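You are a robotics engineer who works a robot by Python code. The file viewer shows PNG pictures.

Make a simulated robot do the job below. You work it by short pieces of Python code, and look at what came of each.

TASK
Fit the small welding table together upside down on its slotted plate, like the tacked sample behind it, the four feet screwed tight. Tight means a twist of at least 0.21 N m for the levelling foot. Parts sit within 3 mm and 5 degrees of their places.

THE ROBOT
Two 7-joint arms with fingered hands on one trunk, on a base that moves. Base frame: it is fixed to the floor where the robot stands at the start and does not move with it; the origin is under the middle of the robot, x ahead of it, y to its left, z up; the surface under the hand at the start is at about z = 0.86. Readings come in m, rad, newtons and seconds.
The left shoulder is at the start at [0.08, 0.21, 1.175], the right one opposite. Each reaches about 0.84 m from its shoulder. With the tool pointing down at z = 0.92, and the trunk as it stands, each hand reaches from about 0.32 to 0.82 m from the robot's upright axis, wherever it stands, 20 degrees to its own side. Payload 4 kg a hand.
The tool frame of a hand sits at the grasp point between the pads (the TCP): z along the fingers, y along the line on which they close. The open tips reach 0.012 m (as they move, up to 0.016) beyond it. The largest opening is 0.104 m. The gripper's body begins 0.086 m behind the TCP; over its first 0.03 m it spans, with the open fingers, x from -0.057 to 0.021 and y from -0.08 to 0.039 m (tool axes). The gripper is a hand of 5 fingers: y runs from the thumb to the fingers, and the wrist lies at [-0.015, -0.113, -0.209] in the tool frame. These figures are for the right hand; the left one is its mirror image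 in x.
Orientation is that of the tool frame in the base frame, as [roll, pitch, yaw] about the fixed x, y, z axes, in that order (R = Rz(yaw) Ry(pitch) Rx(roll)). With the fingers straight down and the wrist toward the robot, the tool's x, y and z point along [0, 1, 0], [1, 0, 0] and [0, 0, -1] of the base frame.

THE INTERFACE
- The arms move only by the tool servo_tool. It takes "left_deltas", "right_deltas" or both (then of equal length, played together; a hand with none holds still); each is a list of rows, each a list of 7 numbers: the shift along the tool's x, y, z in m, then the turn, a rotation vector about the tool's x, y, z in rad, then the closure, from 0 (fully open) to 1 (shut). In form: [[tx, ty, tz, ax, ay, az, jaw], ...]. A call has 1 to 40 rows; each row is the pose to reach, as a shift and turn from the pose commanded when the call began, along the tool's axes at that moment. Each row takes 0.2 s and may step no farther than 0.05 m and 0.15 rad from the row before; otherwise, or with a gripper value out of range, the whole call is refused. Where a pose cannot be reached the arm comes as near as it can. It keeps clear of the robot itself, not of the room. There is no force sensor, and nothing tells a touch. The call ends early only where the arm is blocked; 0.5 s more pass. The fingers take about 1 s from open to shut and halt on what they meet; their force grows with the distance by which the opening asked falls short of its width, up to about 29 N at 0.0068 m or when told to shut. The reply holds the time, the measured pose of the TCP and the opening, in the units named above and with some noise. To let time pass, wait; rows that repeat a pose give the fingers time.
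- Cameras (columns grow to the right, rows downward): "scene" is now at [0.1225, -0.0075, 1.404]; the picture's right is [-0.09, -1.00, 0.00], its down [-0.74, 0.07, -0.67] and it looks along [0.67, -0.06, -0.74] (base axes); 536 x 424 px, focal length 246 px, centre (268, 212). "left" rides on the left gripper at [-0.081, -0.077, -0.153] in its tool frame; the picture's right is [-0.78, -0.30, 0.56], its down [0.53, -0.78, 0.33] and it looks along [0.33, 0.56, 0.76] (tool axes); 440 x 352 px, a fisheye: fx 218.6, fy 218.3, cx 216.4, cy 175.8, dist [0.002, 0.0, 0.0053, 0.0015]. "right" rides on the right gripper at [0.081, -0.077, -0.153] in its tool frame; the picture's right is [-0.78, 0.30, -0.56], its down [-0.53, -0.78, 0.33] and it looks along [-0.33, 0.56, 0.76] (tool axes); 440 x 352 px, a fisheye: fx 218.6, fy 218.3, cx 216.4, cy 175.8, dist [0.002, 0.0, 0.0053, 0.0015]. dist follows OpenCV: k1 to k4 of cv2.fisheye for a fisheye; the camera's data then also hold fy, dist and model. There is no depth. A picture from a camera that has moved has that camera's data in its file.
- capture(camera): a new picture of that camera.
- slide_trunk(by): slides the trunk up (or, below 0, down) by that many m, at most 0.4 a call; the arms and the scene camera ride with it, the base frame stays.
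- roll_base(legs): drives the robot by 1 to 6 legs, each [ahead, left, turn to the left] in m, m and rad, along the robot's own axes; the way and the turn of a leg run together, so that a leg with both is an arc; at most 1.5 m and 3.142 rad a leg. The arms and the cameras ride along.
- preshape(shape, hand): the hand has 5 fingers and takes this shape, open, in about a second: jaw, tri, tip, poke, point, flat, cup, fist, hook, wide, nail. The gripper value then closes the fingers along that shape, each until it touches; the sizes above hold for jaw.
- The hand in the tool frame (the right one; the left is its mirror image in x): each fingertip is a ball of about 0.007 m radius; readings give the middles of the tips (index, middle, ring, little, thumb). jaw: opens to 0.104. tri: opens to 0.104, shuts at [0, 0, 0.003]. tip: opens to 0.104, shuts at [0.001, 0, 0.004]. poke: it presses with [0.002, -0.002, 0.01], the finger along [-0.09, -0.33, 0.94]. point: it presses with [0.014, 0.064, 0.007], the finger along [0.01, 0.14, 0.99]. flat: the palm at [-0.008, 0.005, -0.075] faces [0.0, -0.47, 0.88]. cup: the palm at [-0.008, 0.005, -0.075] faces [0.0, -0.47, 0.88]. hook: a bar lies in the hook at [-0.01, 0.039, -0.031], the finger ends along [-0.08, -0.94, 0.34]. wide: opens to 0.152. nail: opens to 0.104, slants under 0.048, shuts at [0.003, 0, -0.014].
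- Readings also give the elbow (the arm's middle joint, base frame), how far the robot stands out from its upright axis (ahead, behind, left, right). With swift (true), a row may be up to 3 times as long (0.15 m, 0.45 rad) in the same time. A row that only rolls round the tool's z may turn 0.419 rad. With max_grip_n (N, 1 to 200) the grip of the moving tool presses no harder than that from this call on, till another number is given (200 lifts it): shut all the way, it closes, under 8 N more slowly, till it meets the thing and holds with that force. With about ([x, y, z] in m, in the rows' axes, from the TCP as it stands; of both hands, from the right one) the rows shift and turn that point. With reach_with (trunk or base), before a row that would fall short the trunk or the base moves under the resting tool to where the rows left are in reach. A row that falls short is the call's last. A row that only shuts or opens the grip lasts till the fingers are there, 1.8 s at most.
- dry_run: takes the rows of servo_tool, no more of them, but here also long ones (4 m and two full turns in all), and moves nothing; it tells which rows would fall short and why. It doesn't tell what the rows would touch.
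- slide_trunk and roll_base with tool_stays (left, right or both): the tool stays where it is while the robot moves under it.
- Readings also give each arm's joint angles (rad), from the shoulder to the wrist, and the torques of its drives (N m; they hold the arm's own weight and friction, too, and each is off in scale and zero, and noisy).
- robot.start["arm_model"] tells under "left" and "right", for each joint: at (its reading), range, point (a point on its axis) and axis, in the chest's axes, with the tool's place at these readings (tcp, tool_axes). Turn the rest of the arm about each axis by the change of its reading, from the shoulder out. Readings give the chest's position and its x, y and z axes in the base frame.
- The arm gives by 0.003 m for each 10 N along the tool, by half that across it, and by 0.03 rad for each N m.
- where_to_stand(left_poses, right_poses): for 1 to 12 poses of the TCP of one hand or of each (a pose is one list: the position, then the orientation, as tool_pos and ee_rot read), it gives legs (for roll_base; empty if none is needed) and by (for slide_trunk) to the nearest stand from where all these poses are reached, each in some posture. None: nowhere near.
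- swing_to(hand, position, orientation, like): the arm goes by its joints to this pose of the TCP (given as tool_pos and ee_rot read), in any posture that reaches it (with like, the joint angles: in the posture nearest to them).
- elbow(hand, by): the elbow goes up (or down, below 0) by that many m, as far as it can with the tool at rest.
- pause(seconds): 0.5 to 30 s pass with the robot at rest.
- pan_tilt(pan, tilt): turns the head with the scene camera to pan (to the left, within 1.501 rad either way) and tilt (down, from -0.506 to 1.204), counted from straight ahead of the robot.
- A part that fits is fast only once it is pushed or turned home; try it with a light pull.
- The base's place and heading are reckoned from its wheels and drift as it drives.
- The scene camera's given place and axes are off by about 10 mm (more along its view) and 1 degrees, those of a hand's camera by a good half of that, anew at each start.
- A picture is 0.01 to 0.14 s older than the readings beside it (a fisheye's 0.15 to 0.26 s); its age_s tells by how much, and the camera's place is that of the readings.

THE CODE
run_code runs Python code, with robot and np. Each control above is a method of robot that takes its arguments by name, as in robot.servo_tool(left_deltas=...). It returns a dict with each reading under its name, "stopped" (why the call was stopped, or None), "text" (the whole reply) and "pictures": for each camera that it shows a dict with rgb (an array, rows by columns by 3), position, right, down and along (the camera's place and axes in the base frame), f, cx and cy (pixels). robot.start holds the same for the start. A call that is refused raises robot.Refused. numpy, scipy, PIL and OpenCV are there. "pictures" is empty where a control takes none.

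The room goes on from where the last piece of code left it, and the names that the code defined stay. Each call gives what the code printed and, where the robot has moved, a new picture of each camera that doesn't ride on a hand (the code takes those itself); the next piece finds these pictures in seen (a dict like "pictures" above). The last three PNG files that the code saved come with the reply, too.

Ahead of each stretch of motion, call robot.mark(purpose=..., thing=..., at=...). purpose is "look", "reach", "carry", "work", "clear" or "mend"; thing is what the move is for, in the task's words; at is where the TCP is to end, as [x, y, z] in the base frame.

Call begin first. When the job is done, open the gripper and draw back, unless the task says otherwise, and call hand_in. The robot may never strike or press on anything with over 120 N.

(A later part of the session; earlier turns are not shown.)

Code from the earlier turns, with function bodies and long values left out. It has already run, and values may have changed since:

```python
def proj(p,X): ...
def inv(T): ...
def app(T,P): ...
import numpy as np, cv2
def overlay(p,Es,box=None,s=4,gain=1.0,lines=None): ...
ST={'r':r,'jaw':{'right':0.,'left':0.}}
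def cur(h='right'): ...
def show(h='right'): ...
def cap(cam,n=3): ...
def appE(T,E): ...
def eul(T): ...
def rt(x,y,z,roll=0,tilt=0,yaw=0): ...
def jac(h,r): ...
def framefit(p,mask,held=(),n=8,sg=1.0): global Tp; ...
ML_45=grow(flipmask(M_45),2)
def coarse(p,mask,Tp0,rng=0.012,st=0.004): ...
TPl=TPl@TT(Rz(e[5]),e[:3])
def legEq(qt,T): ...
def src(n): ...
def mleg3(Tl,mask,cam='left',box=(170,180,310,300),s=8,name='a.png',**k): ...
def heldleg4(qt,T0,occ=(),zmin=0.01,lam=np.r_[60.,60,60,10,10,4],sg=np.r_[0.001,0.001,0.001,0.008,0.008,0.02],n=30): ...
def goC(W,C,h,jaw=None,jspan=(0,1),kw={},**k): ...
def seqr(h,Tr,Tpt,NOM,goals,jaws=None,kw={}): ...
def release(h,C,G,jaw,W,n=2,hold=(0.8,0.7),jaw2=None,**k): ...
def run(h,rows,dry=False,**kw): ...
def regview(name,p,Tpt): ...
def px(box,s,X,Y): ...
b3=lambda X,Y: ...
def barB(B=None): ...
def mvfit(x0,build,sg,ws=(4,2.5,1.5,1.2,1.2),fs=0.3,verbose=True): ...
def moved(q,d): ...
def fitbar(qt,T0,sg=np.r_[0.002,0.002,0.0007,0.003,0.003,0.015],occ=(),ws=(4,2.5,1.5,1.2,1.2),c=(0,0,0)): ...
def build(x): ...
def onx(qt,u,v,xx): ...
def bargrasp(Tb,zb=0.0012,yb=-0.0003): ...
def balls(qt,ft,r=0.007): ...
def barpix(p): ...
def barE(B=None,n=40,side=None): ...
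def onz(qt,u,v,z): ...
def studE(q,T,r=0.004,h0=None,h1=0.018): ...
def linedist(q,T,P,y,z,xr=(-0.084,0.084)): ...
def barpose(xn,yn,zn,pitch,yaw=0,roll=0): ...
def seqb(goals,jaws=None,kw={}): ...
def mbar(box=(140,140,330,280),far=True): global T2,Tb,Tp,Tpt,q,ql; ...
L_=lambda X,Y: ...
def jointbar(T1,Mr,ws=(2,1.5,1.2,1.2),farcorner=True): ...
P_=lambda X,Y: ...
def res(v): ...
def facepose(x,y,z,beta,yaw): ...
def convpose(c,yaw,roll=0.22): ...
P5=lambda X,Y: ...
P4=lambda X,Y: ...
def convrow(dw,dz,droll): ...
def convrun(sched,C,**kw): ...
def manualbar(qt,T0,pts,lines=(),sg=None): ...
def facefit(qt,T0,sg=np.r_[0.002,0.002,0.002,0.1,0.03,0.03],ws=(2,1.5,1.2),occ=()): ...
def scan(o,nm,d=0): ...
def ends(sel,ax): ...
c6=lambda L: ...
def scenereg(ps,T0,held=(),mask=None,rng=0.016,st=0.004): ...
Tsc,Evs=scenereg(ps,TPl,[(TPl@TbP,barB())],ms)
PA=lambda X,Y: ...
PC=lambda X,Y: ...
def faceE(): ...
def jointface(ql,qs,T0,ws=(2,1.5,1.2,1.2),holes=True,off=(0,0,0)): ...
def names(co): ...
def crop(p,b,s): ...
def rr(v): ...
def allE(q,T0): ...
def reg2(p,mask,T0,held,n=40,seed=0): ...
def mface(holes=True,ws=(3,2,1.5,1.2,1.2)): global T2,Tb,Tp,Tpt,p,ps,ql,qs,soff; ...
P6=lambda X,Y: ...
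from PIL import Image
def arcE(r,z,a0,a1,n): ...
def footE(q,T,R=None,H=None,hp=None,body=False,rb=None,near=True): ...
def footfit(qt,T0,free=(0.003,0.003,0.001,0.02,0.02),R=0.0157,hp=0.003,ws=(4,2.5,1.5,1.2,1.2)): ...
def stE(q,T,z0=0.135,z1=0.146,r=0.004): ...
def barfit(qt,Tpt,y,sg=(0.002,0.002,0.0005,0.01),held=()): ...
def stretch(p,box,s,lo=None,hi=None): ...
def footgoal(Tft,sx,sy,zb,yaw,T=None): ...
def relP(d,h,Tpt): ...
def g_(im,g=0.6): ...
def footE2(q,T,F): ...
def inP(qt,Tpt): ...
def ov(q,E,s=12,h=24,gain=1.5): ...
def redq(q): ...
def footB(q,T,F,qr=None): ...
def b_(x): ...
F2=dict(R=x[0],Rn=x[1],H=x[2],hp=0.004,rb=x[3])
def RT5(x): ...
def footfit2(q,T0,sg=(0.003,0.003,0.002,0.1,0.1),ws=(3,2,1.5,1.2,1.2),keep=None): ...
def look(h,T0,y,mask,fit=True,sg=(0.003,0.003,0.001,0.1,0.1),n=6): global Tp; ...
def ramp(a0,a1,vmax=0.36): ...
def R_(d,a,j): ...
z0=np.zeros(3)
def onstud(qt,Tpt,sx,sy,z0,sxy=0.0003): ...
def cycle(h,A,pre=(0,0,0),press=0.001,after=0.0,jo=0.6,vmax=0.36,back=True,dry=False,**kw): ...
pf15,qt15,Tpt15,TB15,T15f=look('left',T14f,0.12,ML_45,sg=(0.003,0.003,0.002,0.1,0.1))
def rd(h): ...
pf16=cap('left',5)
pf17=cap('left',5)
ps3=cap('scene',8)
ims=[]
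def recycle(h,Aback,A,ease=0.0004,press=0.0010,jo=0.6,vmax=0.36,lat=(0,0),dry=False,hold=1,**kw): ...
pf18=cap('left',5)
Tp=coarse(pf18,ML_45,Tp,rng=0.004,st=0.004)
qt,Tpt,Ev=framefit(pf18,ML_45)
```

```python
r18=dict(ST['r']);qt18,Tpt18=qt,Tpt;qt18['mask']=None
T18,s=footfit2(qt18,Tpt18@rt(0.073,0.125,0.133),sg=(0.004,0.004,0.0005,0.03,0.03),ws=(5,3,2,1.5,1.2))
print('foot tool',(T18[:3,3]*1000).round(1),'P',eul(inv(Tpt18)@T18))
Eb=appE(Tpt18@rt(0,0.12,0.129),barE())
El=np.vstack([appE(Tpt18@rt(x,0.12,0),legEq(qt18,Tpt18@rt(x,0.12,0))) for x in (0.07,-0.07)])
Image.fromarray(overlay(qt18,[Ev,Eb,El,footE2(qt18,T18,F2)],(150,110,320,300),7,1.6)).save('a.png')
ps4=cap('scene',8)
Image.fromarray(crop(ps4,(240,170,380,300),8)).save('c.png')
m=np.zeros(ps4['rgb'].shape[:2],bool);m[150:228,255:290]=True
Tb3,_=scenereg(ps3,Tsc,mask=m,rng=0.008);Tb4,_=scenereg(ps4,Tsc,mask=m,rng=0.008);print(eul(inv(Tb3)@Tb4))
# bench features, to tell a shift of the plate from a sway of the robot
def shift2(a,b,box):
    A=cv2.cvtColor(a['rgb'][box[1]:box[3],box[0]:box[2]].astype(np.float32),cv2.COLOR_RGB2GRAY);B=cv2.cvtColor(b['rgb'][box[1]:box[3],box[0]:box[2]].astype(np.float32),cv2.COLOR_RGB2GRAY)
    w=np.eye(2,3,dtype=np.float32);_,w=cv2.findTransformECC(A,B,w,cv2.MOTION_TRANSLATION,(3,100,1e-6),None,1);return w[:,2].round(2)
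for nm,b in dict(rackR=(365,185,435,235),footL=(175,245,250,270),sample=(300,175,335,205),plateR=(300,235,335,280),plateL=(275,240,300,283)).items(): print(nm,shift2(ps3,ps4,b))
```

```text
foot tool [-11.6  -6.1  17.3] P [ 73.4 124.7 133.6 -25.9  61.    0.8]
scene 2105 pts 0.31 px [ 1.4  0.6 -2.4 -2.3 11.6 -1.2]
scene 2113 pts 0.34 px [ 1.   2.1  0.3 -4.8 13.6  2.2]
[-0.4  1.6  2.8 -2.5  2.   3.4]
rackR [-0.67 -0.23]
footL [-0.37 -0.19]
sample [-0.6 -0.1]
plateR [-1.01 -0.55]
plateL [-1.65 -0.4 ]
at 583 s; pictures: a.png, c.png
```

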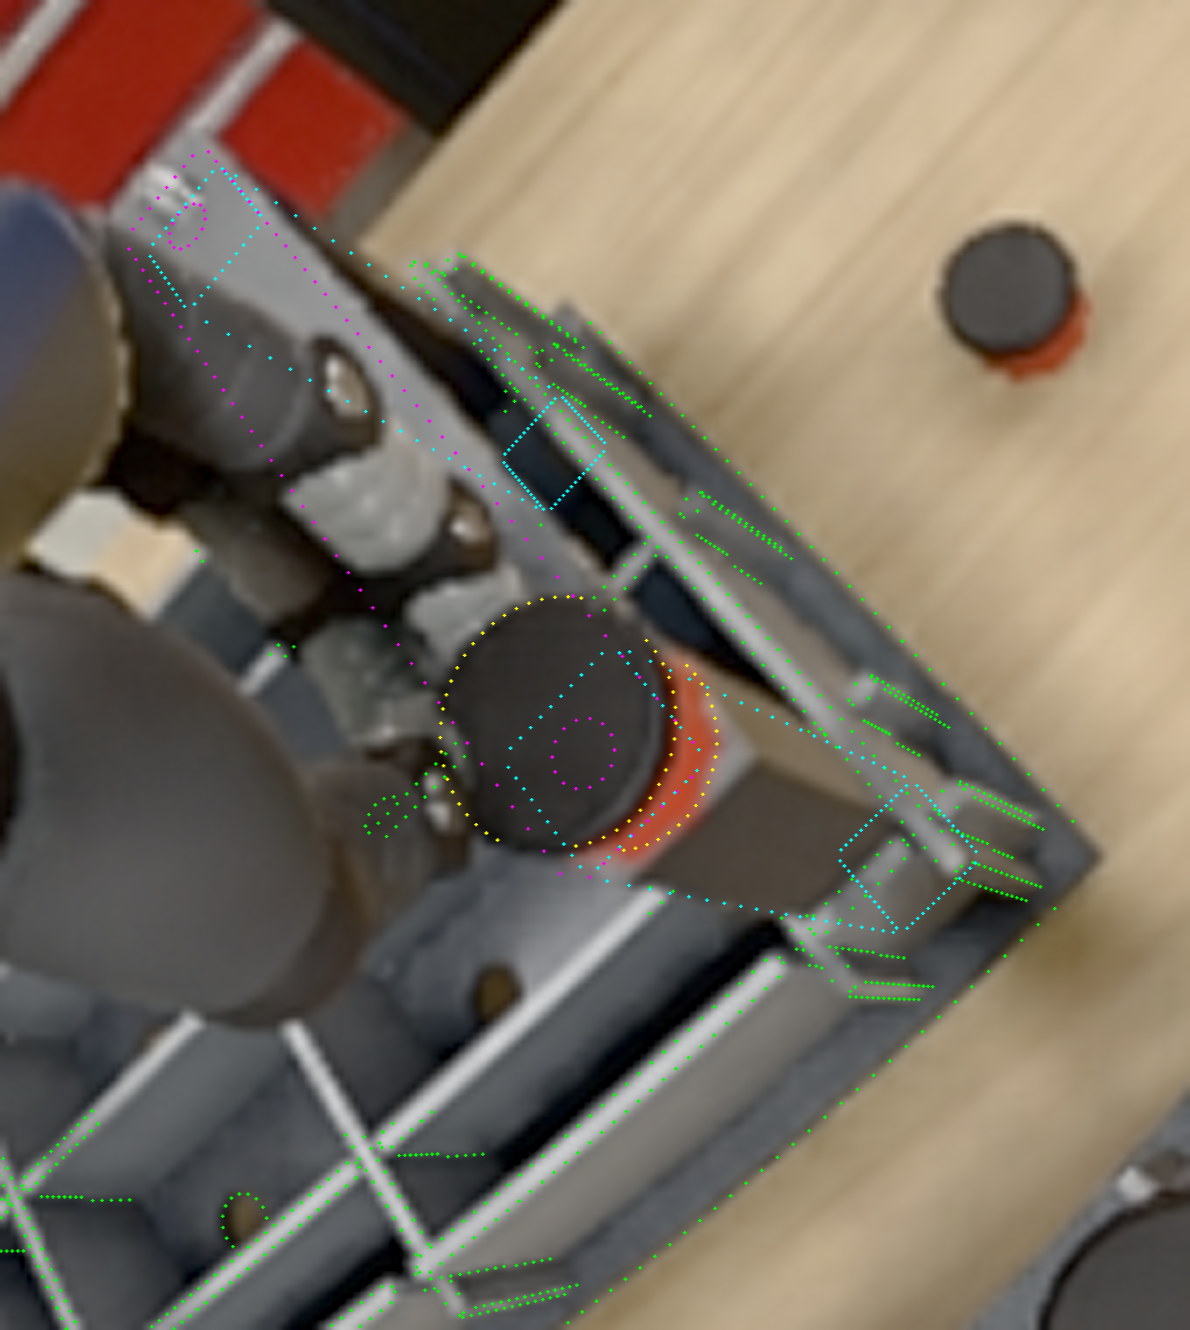

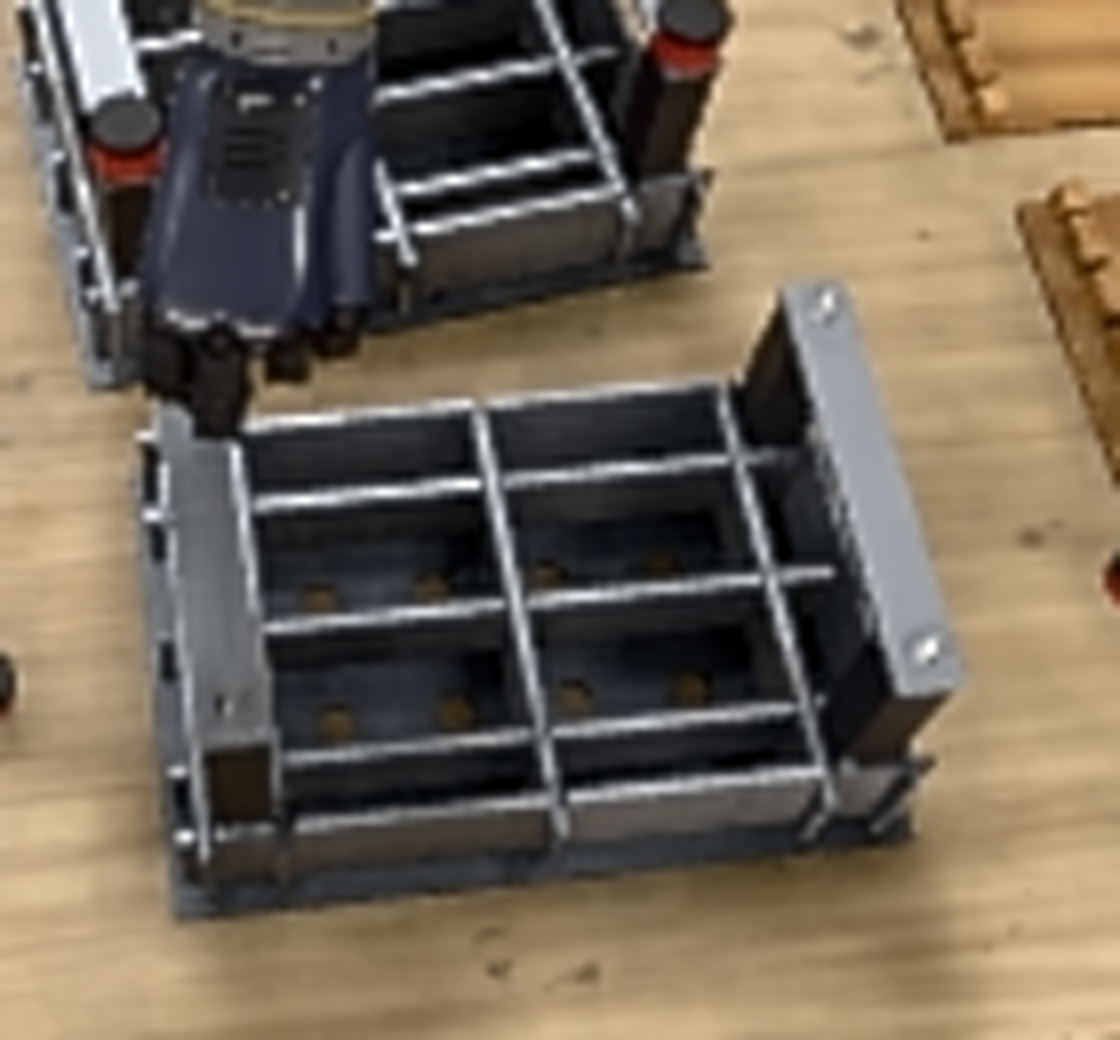

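```python
robot.mark(purpose='mend',thing='levelling foot',at=(Tp@np.array([0.070,0.120,0.150,1]))[:3].round(3).tolist())
rows=[R_((0.008,0.003,0),0,1.0),R_((0.015,0.005,0),0,1.0),R_((0.018,0.005,0),0,0.88),R_((0.018,0.005,0),0,0.55),R_((0.012,0.002,-0.0003),0,0.55),R_((0.004,0.0005,-0.0005),-0.04,0.55),R_((0.0008,0,-0.0005),-0.14,0.55)]
rows+=[R_((0.0008,0,-0.0005),a,0.55) for a in ramp(-0.14,-2.07,0.38)]+[R_((0.0008,0,-0.0005),-2.1,0.58)]
run('left',rows);show('left');rd('left')
Tp=TPl@rt(-0.001,-0.003,-0.008)
pf19,qt19,Tpt19,TB19,T19f=look('left',T15f,0.12,ML_45,sg=(0.004,0.004,0.002,0.1,0.1))
onstud(qt19,Tpt19,*app(TB19,np.array([0.07,0,0]))[:2],0.134)
Eb=appE(Tpt19@rt(0,0.12,0.129),barE())
El=np.vstack([appE(Tpt19@rt(x,0.12,0),legEq(qt19,Tpt19@rt(x,0.12,0))) for x in (0.07,-0.07)])
Image.fromarray(overlay(qt19,[Eb,El],(170,60,420,290),5,1.6)).save('a.png')
```

```text
left P: [ 67.3 117.  143.5] rpy [  0.52  -0.61 -74.5 ] open 43.3 q [ 1.05  0.97 -1.87  1.6   1.12 -0.7  -0.3 ] tau [1.1 9.3 4.9 4.2 0.1 0.7 0.1] elbow [-0.07  0.51  0.41] t 587.7
tips [[-9.3, 29.3, 3.6], [9.0, 28.5, 4.1], [0.4, -30.2, 2.9]] tau [1.07, 9.31, 4.9, 4.17, 0.07, 0.67, 0.14] w 0.0433
frame 1673 pts 0.24 px [-2.2 -1.9 -7.1 -3.9  3.1 -0.2]
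76 pts 0.32 px
bar [-1.1 -0.8  1.1  2.9] [0.2 0.2 0.4 1.3] holes [[68.9, 119.4, 134.1], [-71.1, 119.0, 134.1]]
foot in tool [ 0.9 -0.7 13.6] [ 0.003 -0.019 -1.   ] in P [ 69.2 119.9 136.6] axis [-0.018  0.025  1.   ] tool in P [ 68.3 119.1 150.1] [-0.016  0.006  1.   ]
on stud [ 69.07 120.02 136.35] [0.22 0.16 0.37]
at 588 s; pictures: scene, b.png, a.png
```

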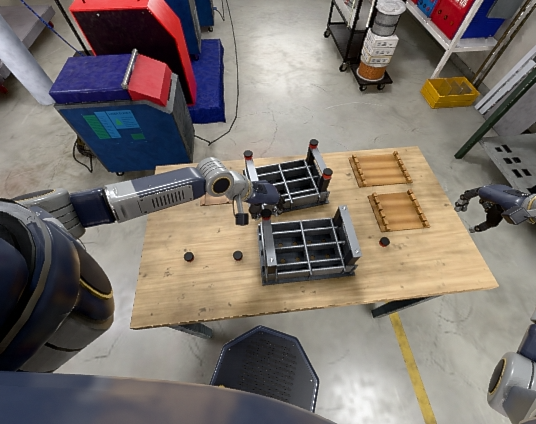

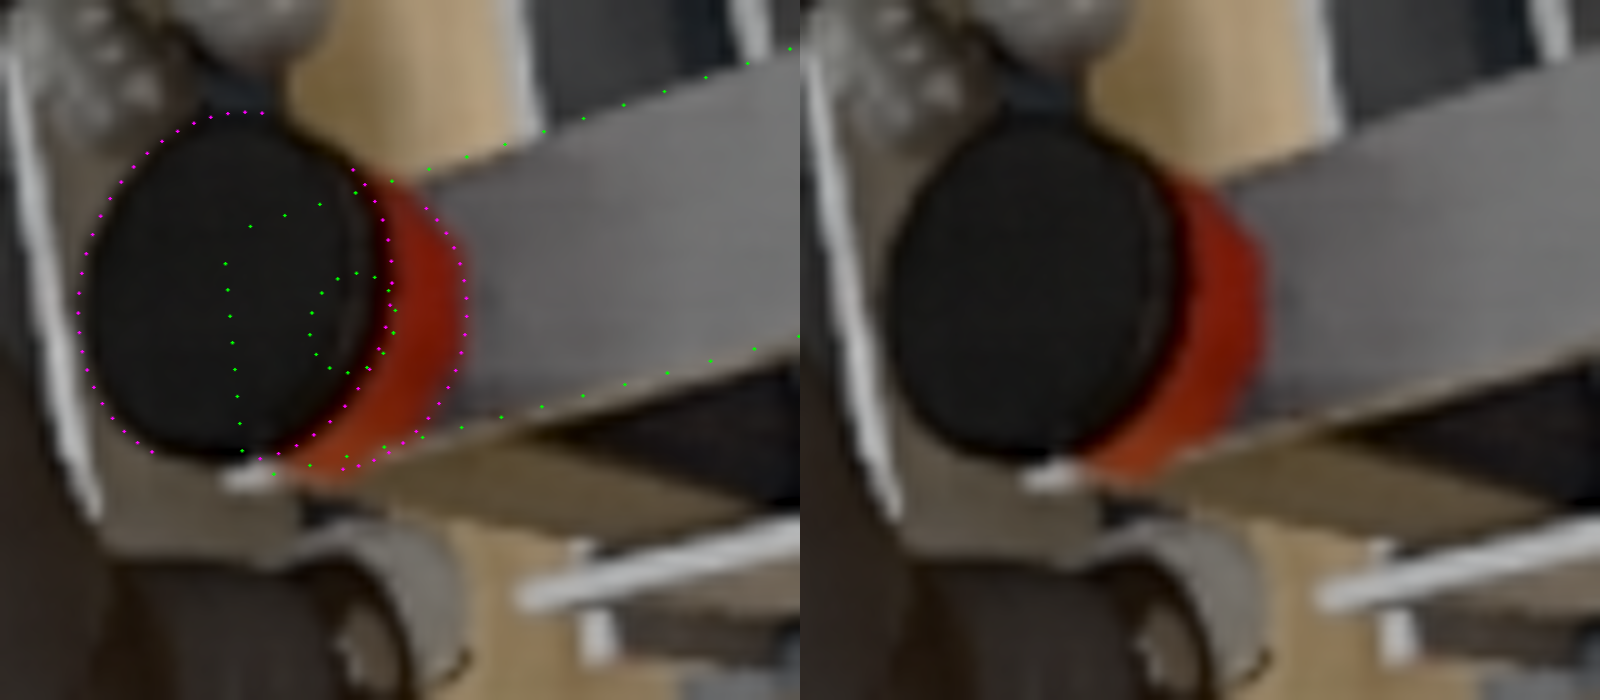

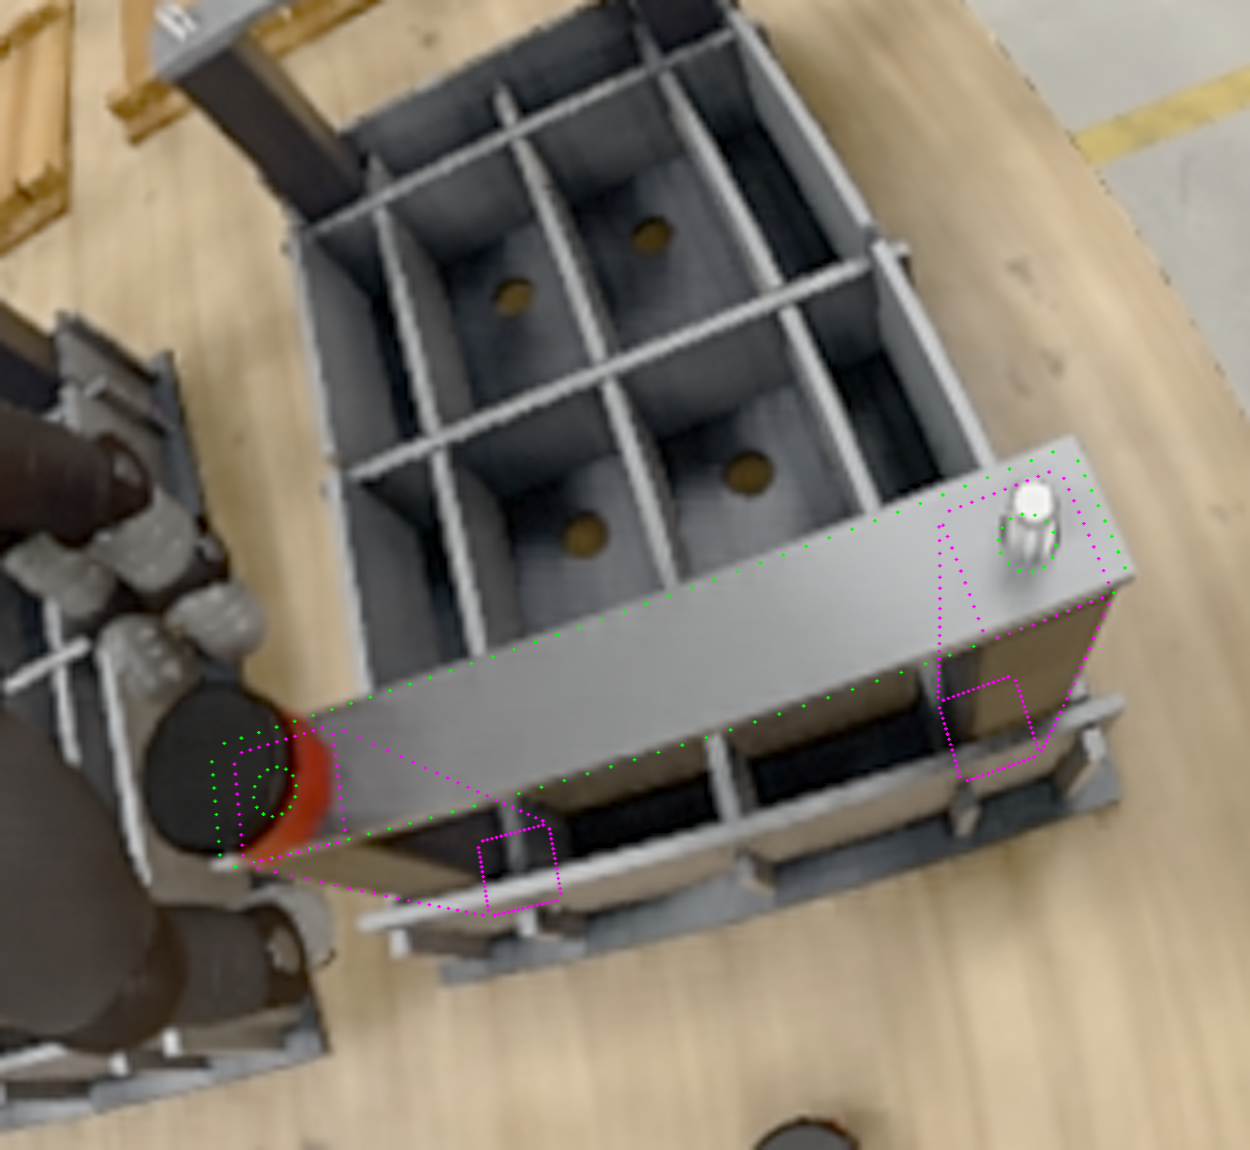

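```python
J=jac('left',ST['r']);Rt=cur('left')[:3,:3]
print(J.shape);print(np.c_[J[:,:3]@Rt,J[:,3:]@Rt].round(3))
r=robot.capture(camera='left');print(r.keys(), r['text'][:300])
```

```text
(7, 6)
[[-0.246  0.301  0.001  0.009  0.01  -1.   ]
 [-0.362  0.232 -0.124 -0.536 -0.844 -0.013]
 [-0.326 -0.128 -0.309  0.704 -0.437 -0.56 ]
 [ 0.306 -0.239 -0.246  0.605 -0.044  0.795]
 [ 0.162 -0.071 -0.033  0.355  0.908 -0.22 ]
 [-0.101 -0.186 -0.111  0.905 -0.393 -0.164]
 [ 0.033 -0.018 -0.009  0.122  0.608 -0.785]]
dict_keys(['stopped', 'text', 'taken', 'pictures']) taken
at 588 s; pictures: none, as the robot has not moved
```

```python
def wrench(r1,r0,h):
    d=np.array(r1[h+'_joint torques'])-np.array(r0[h+'_joint torques']);w=1/np.array([.5,.7,.5,.4,.15,.15,.03])
    J=jac(h,r1);pr=np.diag([1/15.,1/15.,1/15.,1/0.15,1/0.15,1/2.])
    A=np.vstack([J*w[:,None],pr]);x=np.linalg.lstsq(A,np.r_[d*w,np.zeros(6)],rcond=None)[0];sd=np.sqrt(np.diag(np.linalg.inv(A.T@A)))
    print('F',x[:3].round(1),'M',x[3:].round(2),'sdMz %.2f'%sd[5]);return x
robot.mark(purpose='work',thing='levelling foot',at=cur('left')[:3,3].round(3).tolist())
run('left',[R_((0,0,0.0015),0.02,0.62),R_((0,0,0.0015),0.02,1.0),R_((0,0,0.0015),0.02,1.0),R_((0,0,0.0015),0.02,1.0)],max_grip_n=22)
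rA=dict(ST['r']);rd('left');pA=cap('left',6)
run('left',[R_(z0,0.08,1),R_(z0,0.16,1),R_(z0,0.2,1),R_(z0,0.2,1)])
rB=dict(ST['r']);rd('left');pB=cap('left',6);wrench(rB,rA,'left');show('left')
Image.fromarray(np.hstack([g_(crop(p,(185,180,265,255),10),0.7) for p in (pA,pB)])).save('b.png')
```

```text
tips [[-9.0, 16.7, 3.8], [8.0, 17.6, 2.6], [-0.8, -20.3, 2.5]] tau [0.52, 9.4, 4.96, 4.33, 0.16, 0.7, 0.13] w 0.0237
tips [[-9.0, 16.7, 3.8], [8.0, 17.6, 2.6], [-0.8, -20.3, 2.5]] tau [-0.06, 10.58, 5.68, 3.83, 0.52, 0.79, 0.07] w 0.0237
F [ 0.7 -0.1  1.3] M [-0.03  0.14 -0.16] sdMz 0.10
left P: [ 67.8 117.5 140.5] rpy [  0.74  -0.32 -87.17] open 23.7 q [ 0.99  1.02 -1.85  1.5   1.41 -0.73 -0.69] tau [-0.1 10.6  5.7  3.8  0.5  0.8  0.1] elbow [-0.06  0.5   0.42] t 590.6
at 591 s; pictures: scene, b.png
```

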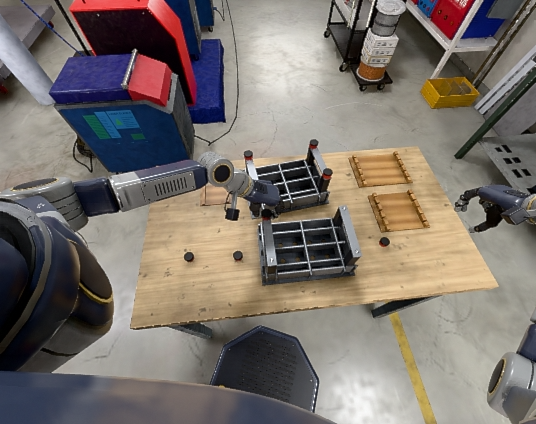

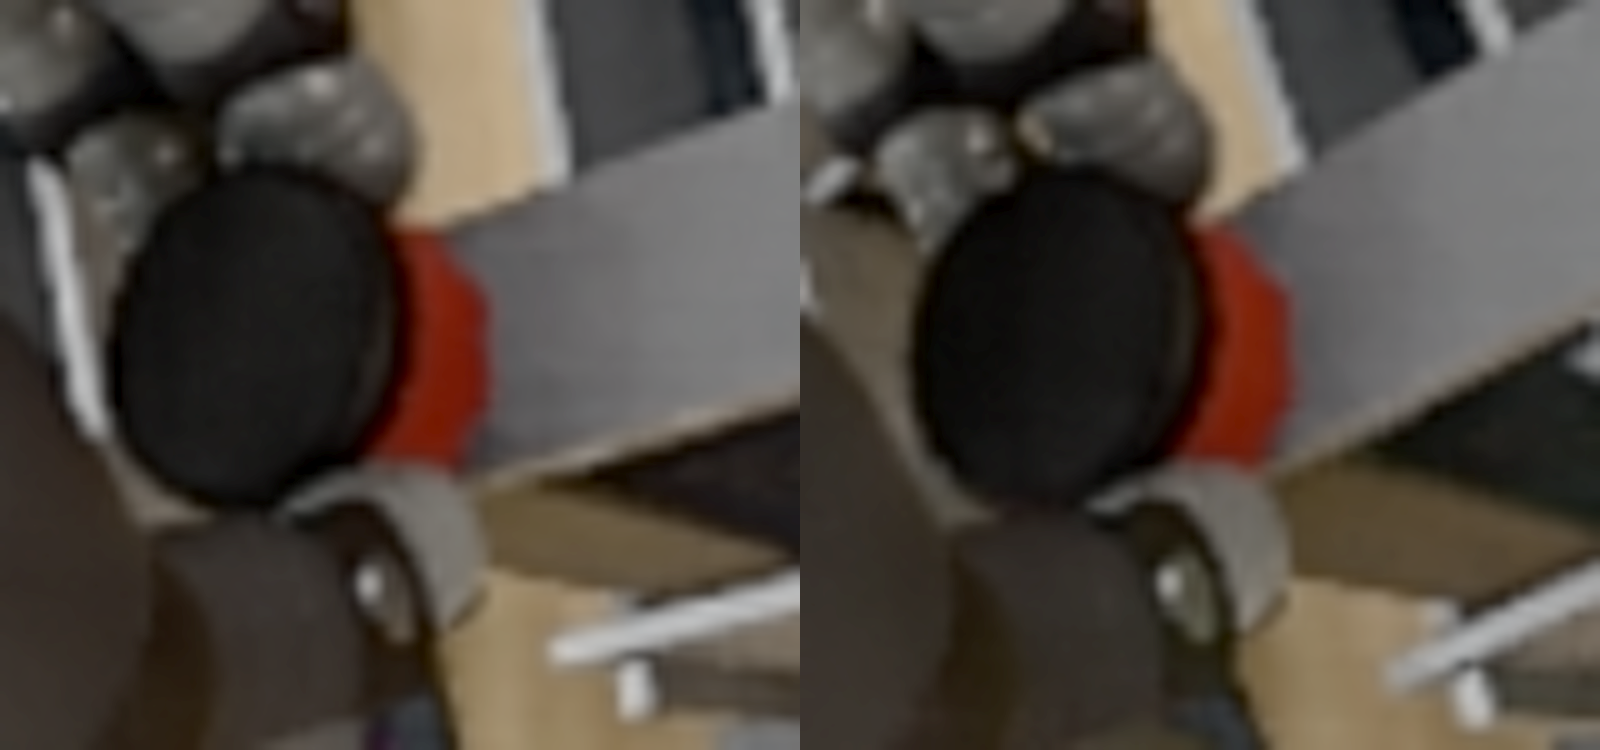

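```python
def step(h,a,dz=0.0):
    u=(0,0,dz)
    run(h,[R_(u,x,1) for x in ([0.1]+list(np.linspace(0.1,a,int(np.ceil((a-0.1)/0.2))+1)[1:]) if a>0.12 else [a*0.6,a])]+[R_(u,a,1)])
    r=dict(ST['r']);rd(h);p=cap(h,6);return r,p
rC,pC=step('left',0.5);wrench(rC,rB,'left');show('left')
Image.fromarray(np.hstack([g_(crop(p,(185,180,265,255),10),0.7) for p in (pB,pC)])).save('b.png')
qtC,TptC,Ev=framefit(pC,ML_45);TBC=barfit(qtC,TptC,0.12);qtC['mask']=None
onstud(qtC,TptC,*app(TBC,np.array([0.07,0,0]))[:2],0.135);print('tool in P',eul(inv(TptC)))
```

```text
tips [[-7.9, 17.9, 4.2], [8.5, 17.2, 3.4], [-3.0, -18.7, 3.1]] tau [0.67, 11.1, 4.98, 3.2, 0.79, -0.21, 0.05] w 0.0224
F [-1.7  3.9  2.2] M [-0.1   0.11 -0.19] sdMz 0.09
left P: [ 67.8 117.4 140.8] rpy [   0.57   -0.26 -115.64] open 22.4 q [ 0.82  1.04 -1.72  1.27  1.74 -1.04 -1.35] tau [ 0.7 11.1  5.   3.2  0.8 -0.2  0. ] elbow [-0.03  0.46  0.42] t 591.8
frame 1216 pts 0.26 px [-2.2 -0.8 -7.7 -4.3  5.   5.2]
71 pts 0.26 px
bar [  1.9  -0.    0.7 -29.4] [0.5 0.3 0.5 1.8] holes [[71.9, 117.9, 133.7], [-68.0, 122.0, 133.7]]
on stud [ 70.64 117.74 134.93] [0.15 0.24 0.38]
tool in P [   68.4   118.4   148.2     1.7 -3128.7  2687.2]
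at 592 s; pictures: scene, b.png
```

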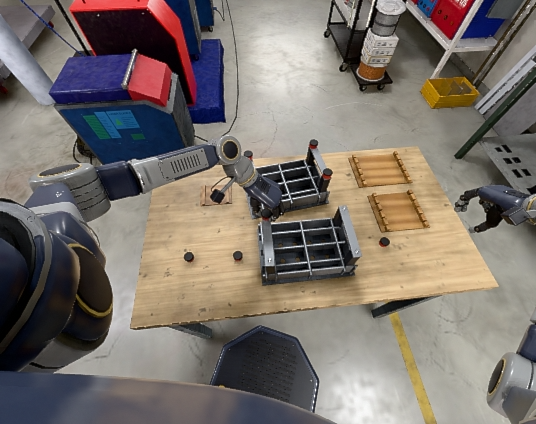

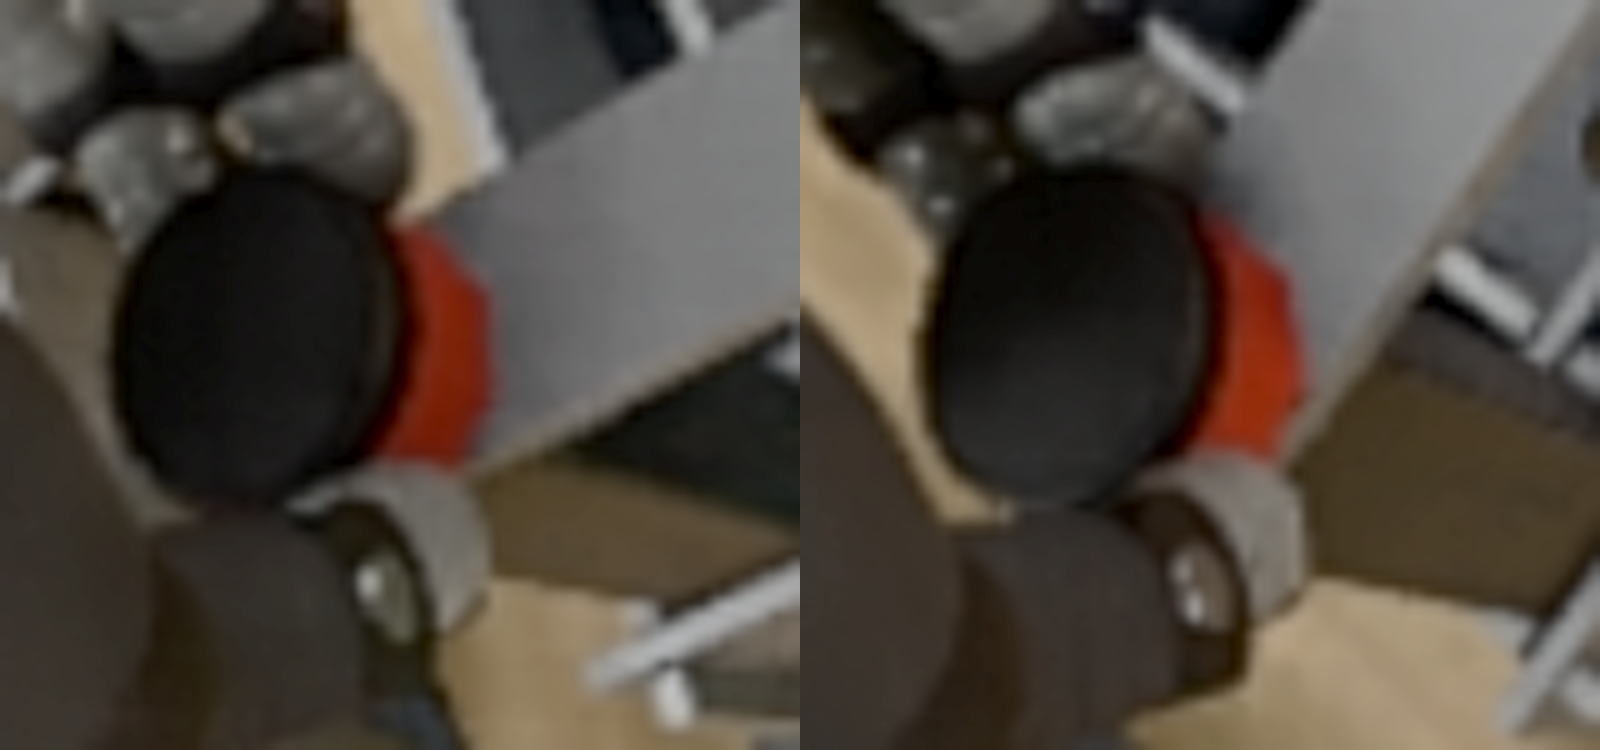

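```python
rD,pD=step('left',0.18);wrench(rD,rC,'left');wrench(rD,rA,'left');show('left')
Image.fromarray(np.hstack([g_(crop(p,(185,180,265,255),10),0.7) for p in (pC,pD)])).save('b.png')
qtD,TptD,Ev=framefit(pD,ML_45);TBD=barfit(qtD,TptD,0.12,sg=(0.002,0.002,0.0005,0.03));qtD['mask']=None
onstud(qtD,TptD,*app(TBD,np.array([0.07,0,0]))[:2],0.135);print('tool in P',eul(inv(TptD)))
Eb=appE(TptD@rt(0,0.12,0.129),barE())
El=np.vstack([appE(TptD@rt(x,0.12,0),legEq(qtD,TptD@rt(x,0.12,0))) for x in (0.07,-0.07)])
Image.fromarray(overlay(qtD,[Eb,El,Ev],(170,60,380,290),5,1.6)).save('a.png')
```

```text
tips [[-7.7, 20.2, 3.8], [8.5, 17.2, 3.4], [-4.1, -18.7, 1.6]] tau [0.88, 11.97, 3.99, 3.58, 0.53, -1.07, -0.02] w 0.0222
F [-1.5  3.   1.4] M [ 0.06 -0.03 -0.22] sdMz 0.09
F [-2.1  6.2  5.7] M [-0.06  0.17 -0.5 ] sdMz 0.09
left P: [ 68.6 116.1 141.1] rpy [   1.03   -0.49 -125.56] open 22.2 q [ 0.75  1.04 -1.68  1.18  1.79 -1.16 -1.52] tau [ 0.9 12.   4.   3.6  0.5 -1.1 -0. ] elbow [-0.02  0.44  0.43] t 592.9
frame 1141 pts 0.27 px [-1.1 -1.9 -7.4 -2.5  6.5  4.6]
73 pts 0.23 px
bar [  0.1  -0.3   0.7 -36.1] [0.6 0.3 0.4 1.8] holes [[70.0, 117.2, 133.7], [-69.9, 122.3, 133.7]]
on stud [ 69.6  117.37 135.29] [0.1  0.25 0.35]
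tool in P [   69.1   118.    148.2     5.1 -3119.7  2517.7]
at 593 s; pictures: scene, b.png, a.png
```

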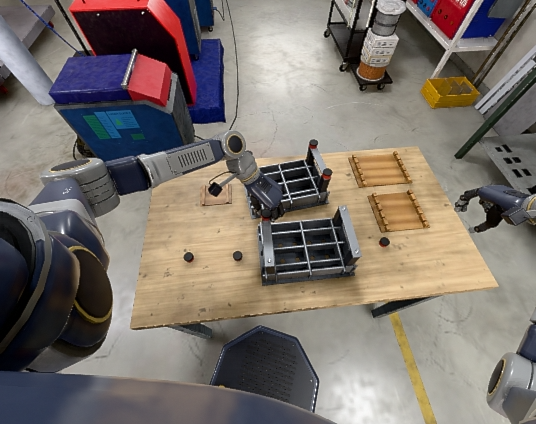

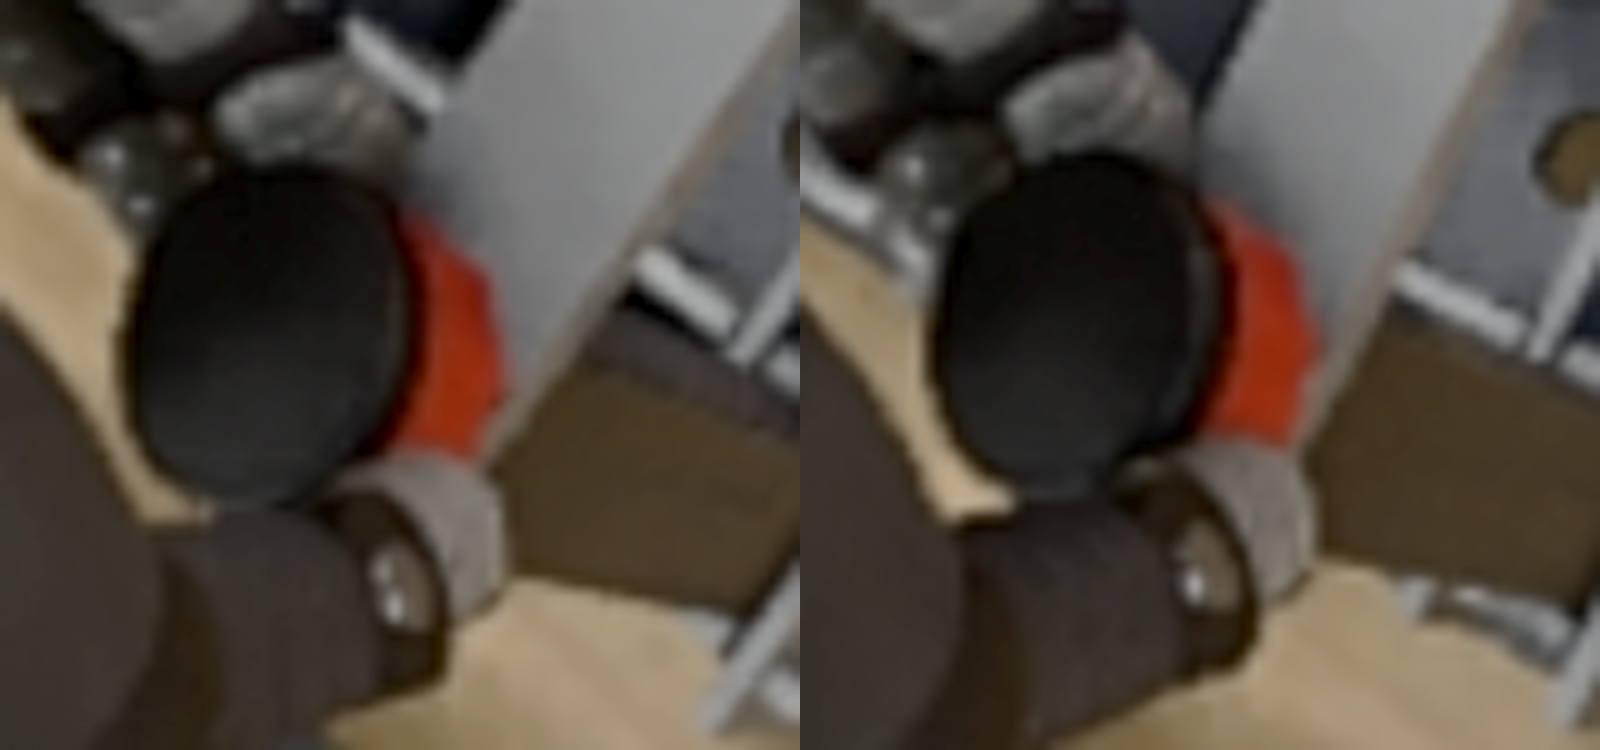

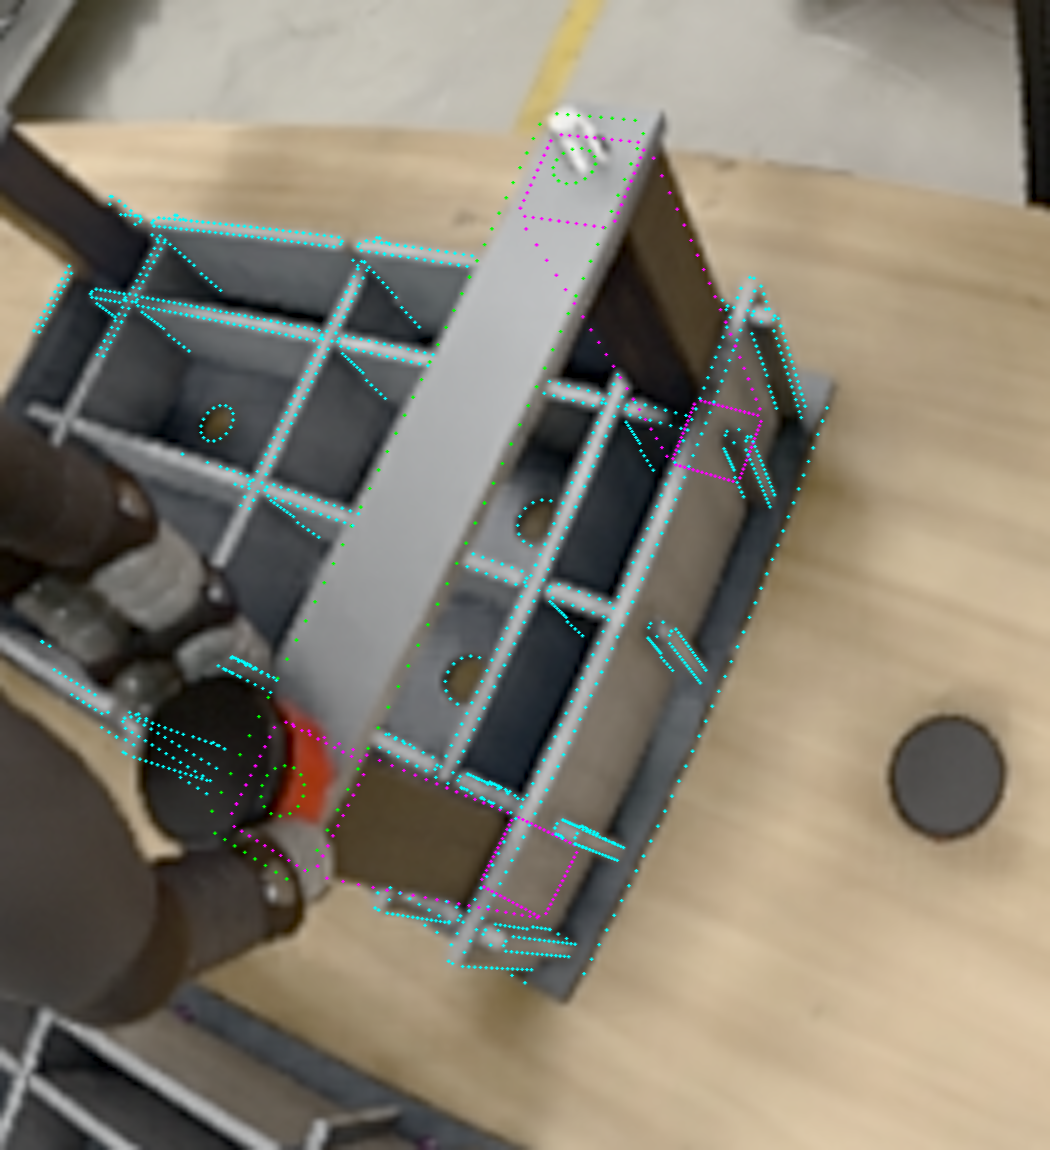

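```python
robot.mark(purpose='clear',thing='levelling foot',at=(Tp@np.array([0.070,0.120,0.20,1]))[:3].round(3).tolist())
run('left',[R_(z0,0,0.56),R_(z0,0,0.56)],max_grip_n=12);rE=dict(ST['r']);rd('left');wrench(rD,rE,'left');show('left')
pE=cap('left',6)
qtE,TptE,Ev=framefit(pE,ML_45);TBE=barfit(qtE,TptE,0.12,sg=(0.002,0.002,0.0005,0.03));qtE['mask']=None
onstud(qtE,TptE,*app(TBE,np.array([0.07,0,0]))[:2],0.135);print('tool in P',eul(inv(TptE)))
Image.fromarray(np.hstack([g_(crop(p,(185,180,265,255),10),0.7) for p in (pD,pE)])).save('b.png')
```

```text
tips [[-7.8, 29.7, 4.0], [8.8, 30.0, 4.9], [0.0, -31.5, 2.1]] tau [0.54, 11.89, 4.85, 2.97, 0.73, -0.11, 0.11] w 0.0465
F [-1.9  3.   1.4] M [ 0.02 -0.04 -0.3 ] sdMz 0.09
left P: [ 67.5 117.4 140.7] rpy [   0.74   -0.21 -126.13] open 46.5 q [ 0.75  1.04 -1.68  1.18  1.79 -1.16 -1.53] tau [ 0.5 11.9  4.8  3.   0.7 -0.1  0.1] elbow [-0.02  0.45  0.43] t 594.9
frame 1134 pts 0.26 px [-1.7 -0.7 -7.2 -0.8  8.7  1.4]
73 pts 0.31 px
bar [ 0.1 -1.   0.7  5.6] [0.7 0.3 0.5 1.8] holes [[70.1, 119.4, 133.7], [-69.9, 118.6, 133.7]]
on stud [ 69.72 119.66 135.15] [0.12 0.25 0.37]
tool in P [   67.3   119.7   148.5     0.  -3119.7  2509. ]
at 595 s; pictures: scene, b.png
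```

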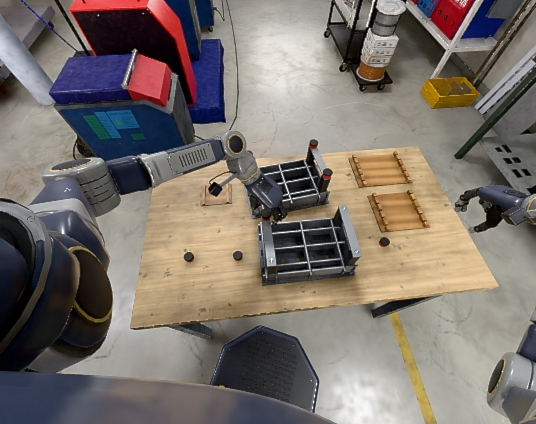

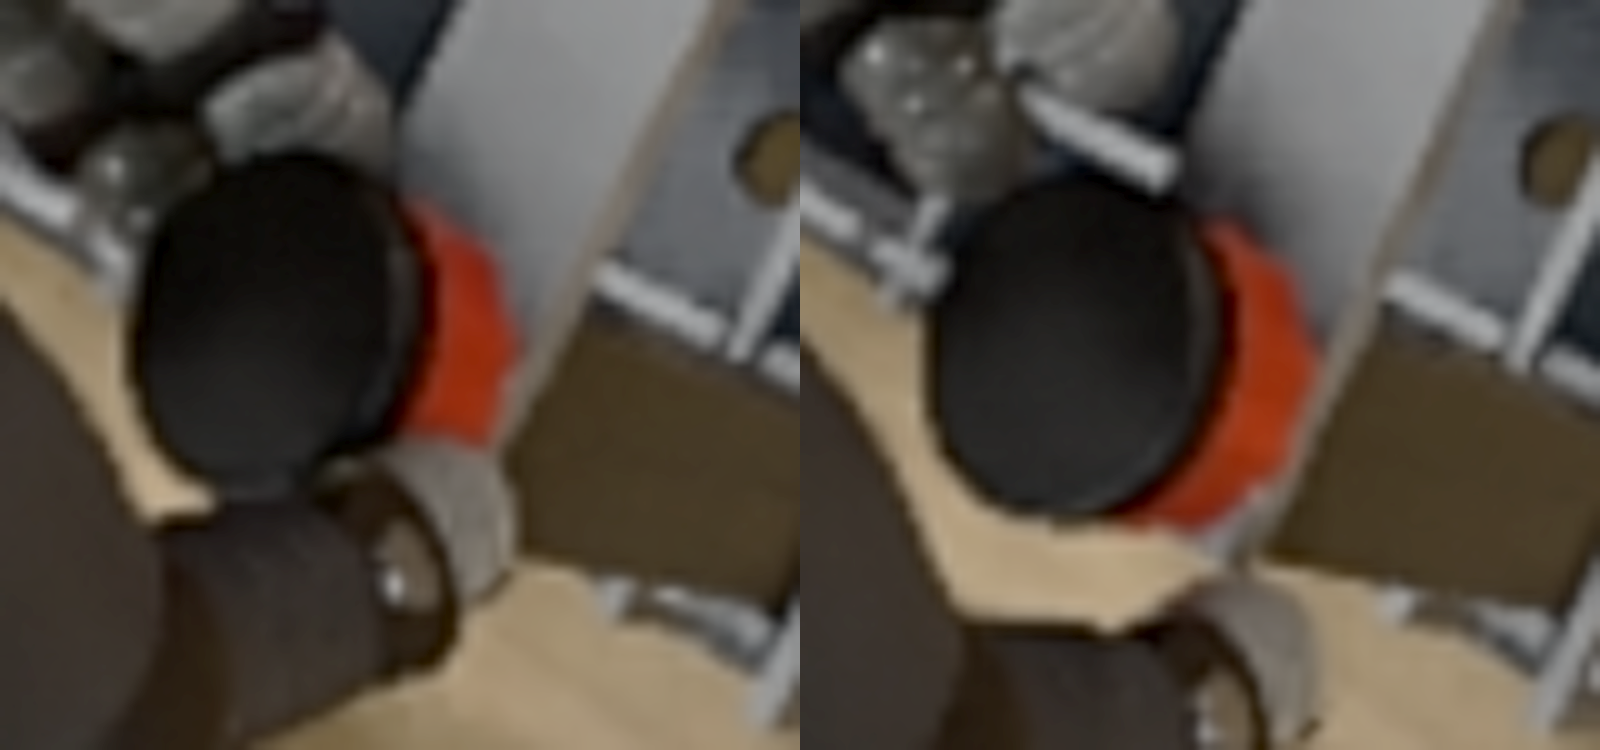

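```python
def lobes(q,T,span=1.0,n=41):
    """radius of the red body's lower rim against the angle (foot frame)"""
    c=app(inv(T),q['position']);a=np.arctan2(c[1],c[0]);th=a+np.linspace(-span,span,n);rr=np.linspace(0.009,0.019,41)
    im=q['rgb'].astype(np.float32);red=(im[...,0]-1.15*im[...,1]).clip(0,255)
    P=np.stack([rr[None]*np.cos(th)[:,None],rr[None]*np.sin(th)[:,None],np.zeros((n,41))],-1)
    uv=proj(q,app(T,P.reshape(-1,3))).reshape(n,41,2).astype(np.float32);S=cv2.remap(red,uv[...,0],uv[...,1],cv2.INTER_LINEAR)
    out=[]
    for s in S:
        hi=s[:14].max();lo=s[-5:].mean();k=np.where(s>(hi+lo)/2)[0]
        if hi<25 or len(k)==0 or k[-1]>=40: out.append(np.nan);continue
        k=k[-1];out.append(rr[k]+(rr[1]-rr[0])*(s[k]-(hi+lo)/2)/(s[k]-s[k+1]))
    return th,np.array(out)
import matplotlib;matplotlib.use('Agg');import matplotlib.pyplot as plt
fig,ax=plt.subplots(figsize=(12,8));LB={}
for i,(nm,p) in enumerate([('19',pf19),('A',pA),('B',pB),('C',pC),('D',pD),('E',pE)]):
    qt,Tpt,_=framefit(p,ML_45);qt['mask']=None;q=inP(qt,Tpt)
    T,s=footfit2(q,rt(0.0695,0.119,0.135),sg=(0.003,0.003,0.0003,0.02,0.02))
    th,r=lobes(q,rt(*T[:3,3]),1.3,61);LB[nm]=(th,r);ax.plot(np.unwrap(th)%(2*np.pi),r*1000+1.5*i,'.-',label=nm)
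ax.legend();ax.grid();fig.savefig('a.png',dpi=100);plt.close(fig)
```

```text
Traceback (most recent call last):
  File "code347", line 14, in <module>
    import matplotlib;matplotlib.use('Agg');import matplotlib.pyplot as plt
    ^^^^^^^^^^^^^^^^^
ModuleNotFoundError: No module named 'matplotlib'
at 595 s; pictures: none, as the robot has not moved
```

```python
def plot(curves,xr,yr,W=1400,H=900,fn='a.png'):
    im=np.full((H,W,3),255,np.uint8);cols=[(200,0,0),(0,150,0),(0,0,220),(200,120,0),(150,0,150),(0,150,150),(0,0,0),(120,120,120)]
    X=lambda x:int((x-xr[0])/(xr[1]-xr[0])*W);Y=lambda y:int(H-(y-yr[0])/(yr[1]-yr[0])*H)
    for x in np.arange(np.ceil(xr[0]*5)/5,xr[1],0.2): cv2.line(im,(X(x),0),(X(x),H),(220,220,220),1);cv2.putText(im,'%.1f'%x,(X(x)+2,H-5),0,0.45,(0,0,0),1)
    for i,(nm,x,y) in enumerate(curves):
        ok=np.isfinite(y);P=np.array([(X(a),Y(b)) for a,b in zip(x[ok],y[ok])],np.int32)
        if len(P):cv2.polylines(im,[P],False,cols[i%8],2,cv2.LINE_AA);cv2.putText(im,nm,tuple(int(v) for v in P[0]-[30,0]),0,0.7,cols[i%8],2)
    Image.fromarray(im).save(fn)
LB={};cv=[]
for i,(nm,p) in enumerate([('19',pf19),('A',pA),('B',pB),('C',pC),('D',pD),('E',pE)]):
    qt,Tpt,_=framefit(p,ML_45);qt['mask']=None;q=inP(qt,Tpt)
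    T,s=footfit2(q,rt(0.0695,0.119,0.135),sg=(0.003,0.003,0.0003,0.02,0.02))
    th,r=lobes(q,rt(*T[:3,3]),1.3,81);LB[nm]=(th,r);cv.append((nm,th%(2*np.pi),r*1000+2*i))
plot(cv,(0.3,4.2),(10,27))
```

```text
frame 1674 pts 0.24 px [-2.2 -1.9 -7.1 -4.1  5.9 -0.4]
frame 1659 pts 0.24 px [ 0.  -2.4 -5.8 -5.7  6.6  2.2]
frame 1685 pts 0.25 px [ -2.9  -0.3  -6.1  -3.2   6.9 -19.8]
frame 1213 pts 0.26 px [-2.2 -0.8 -7.8 -3.3  8.5  3.6]
frame 1135 pts 0.27 px [-1.2 -1.9 -7.5 -2.2  8.5  4.2]
frame 1132 pts 0.26 px [-1.7 -0.7 -7.3 -0.7  9.6  1.3]
at 595 s; pictures: a.png
```

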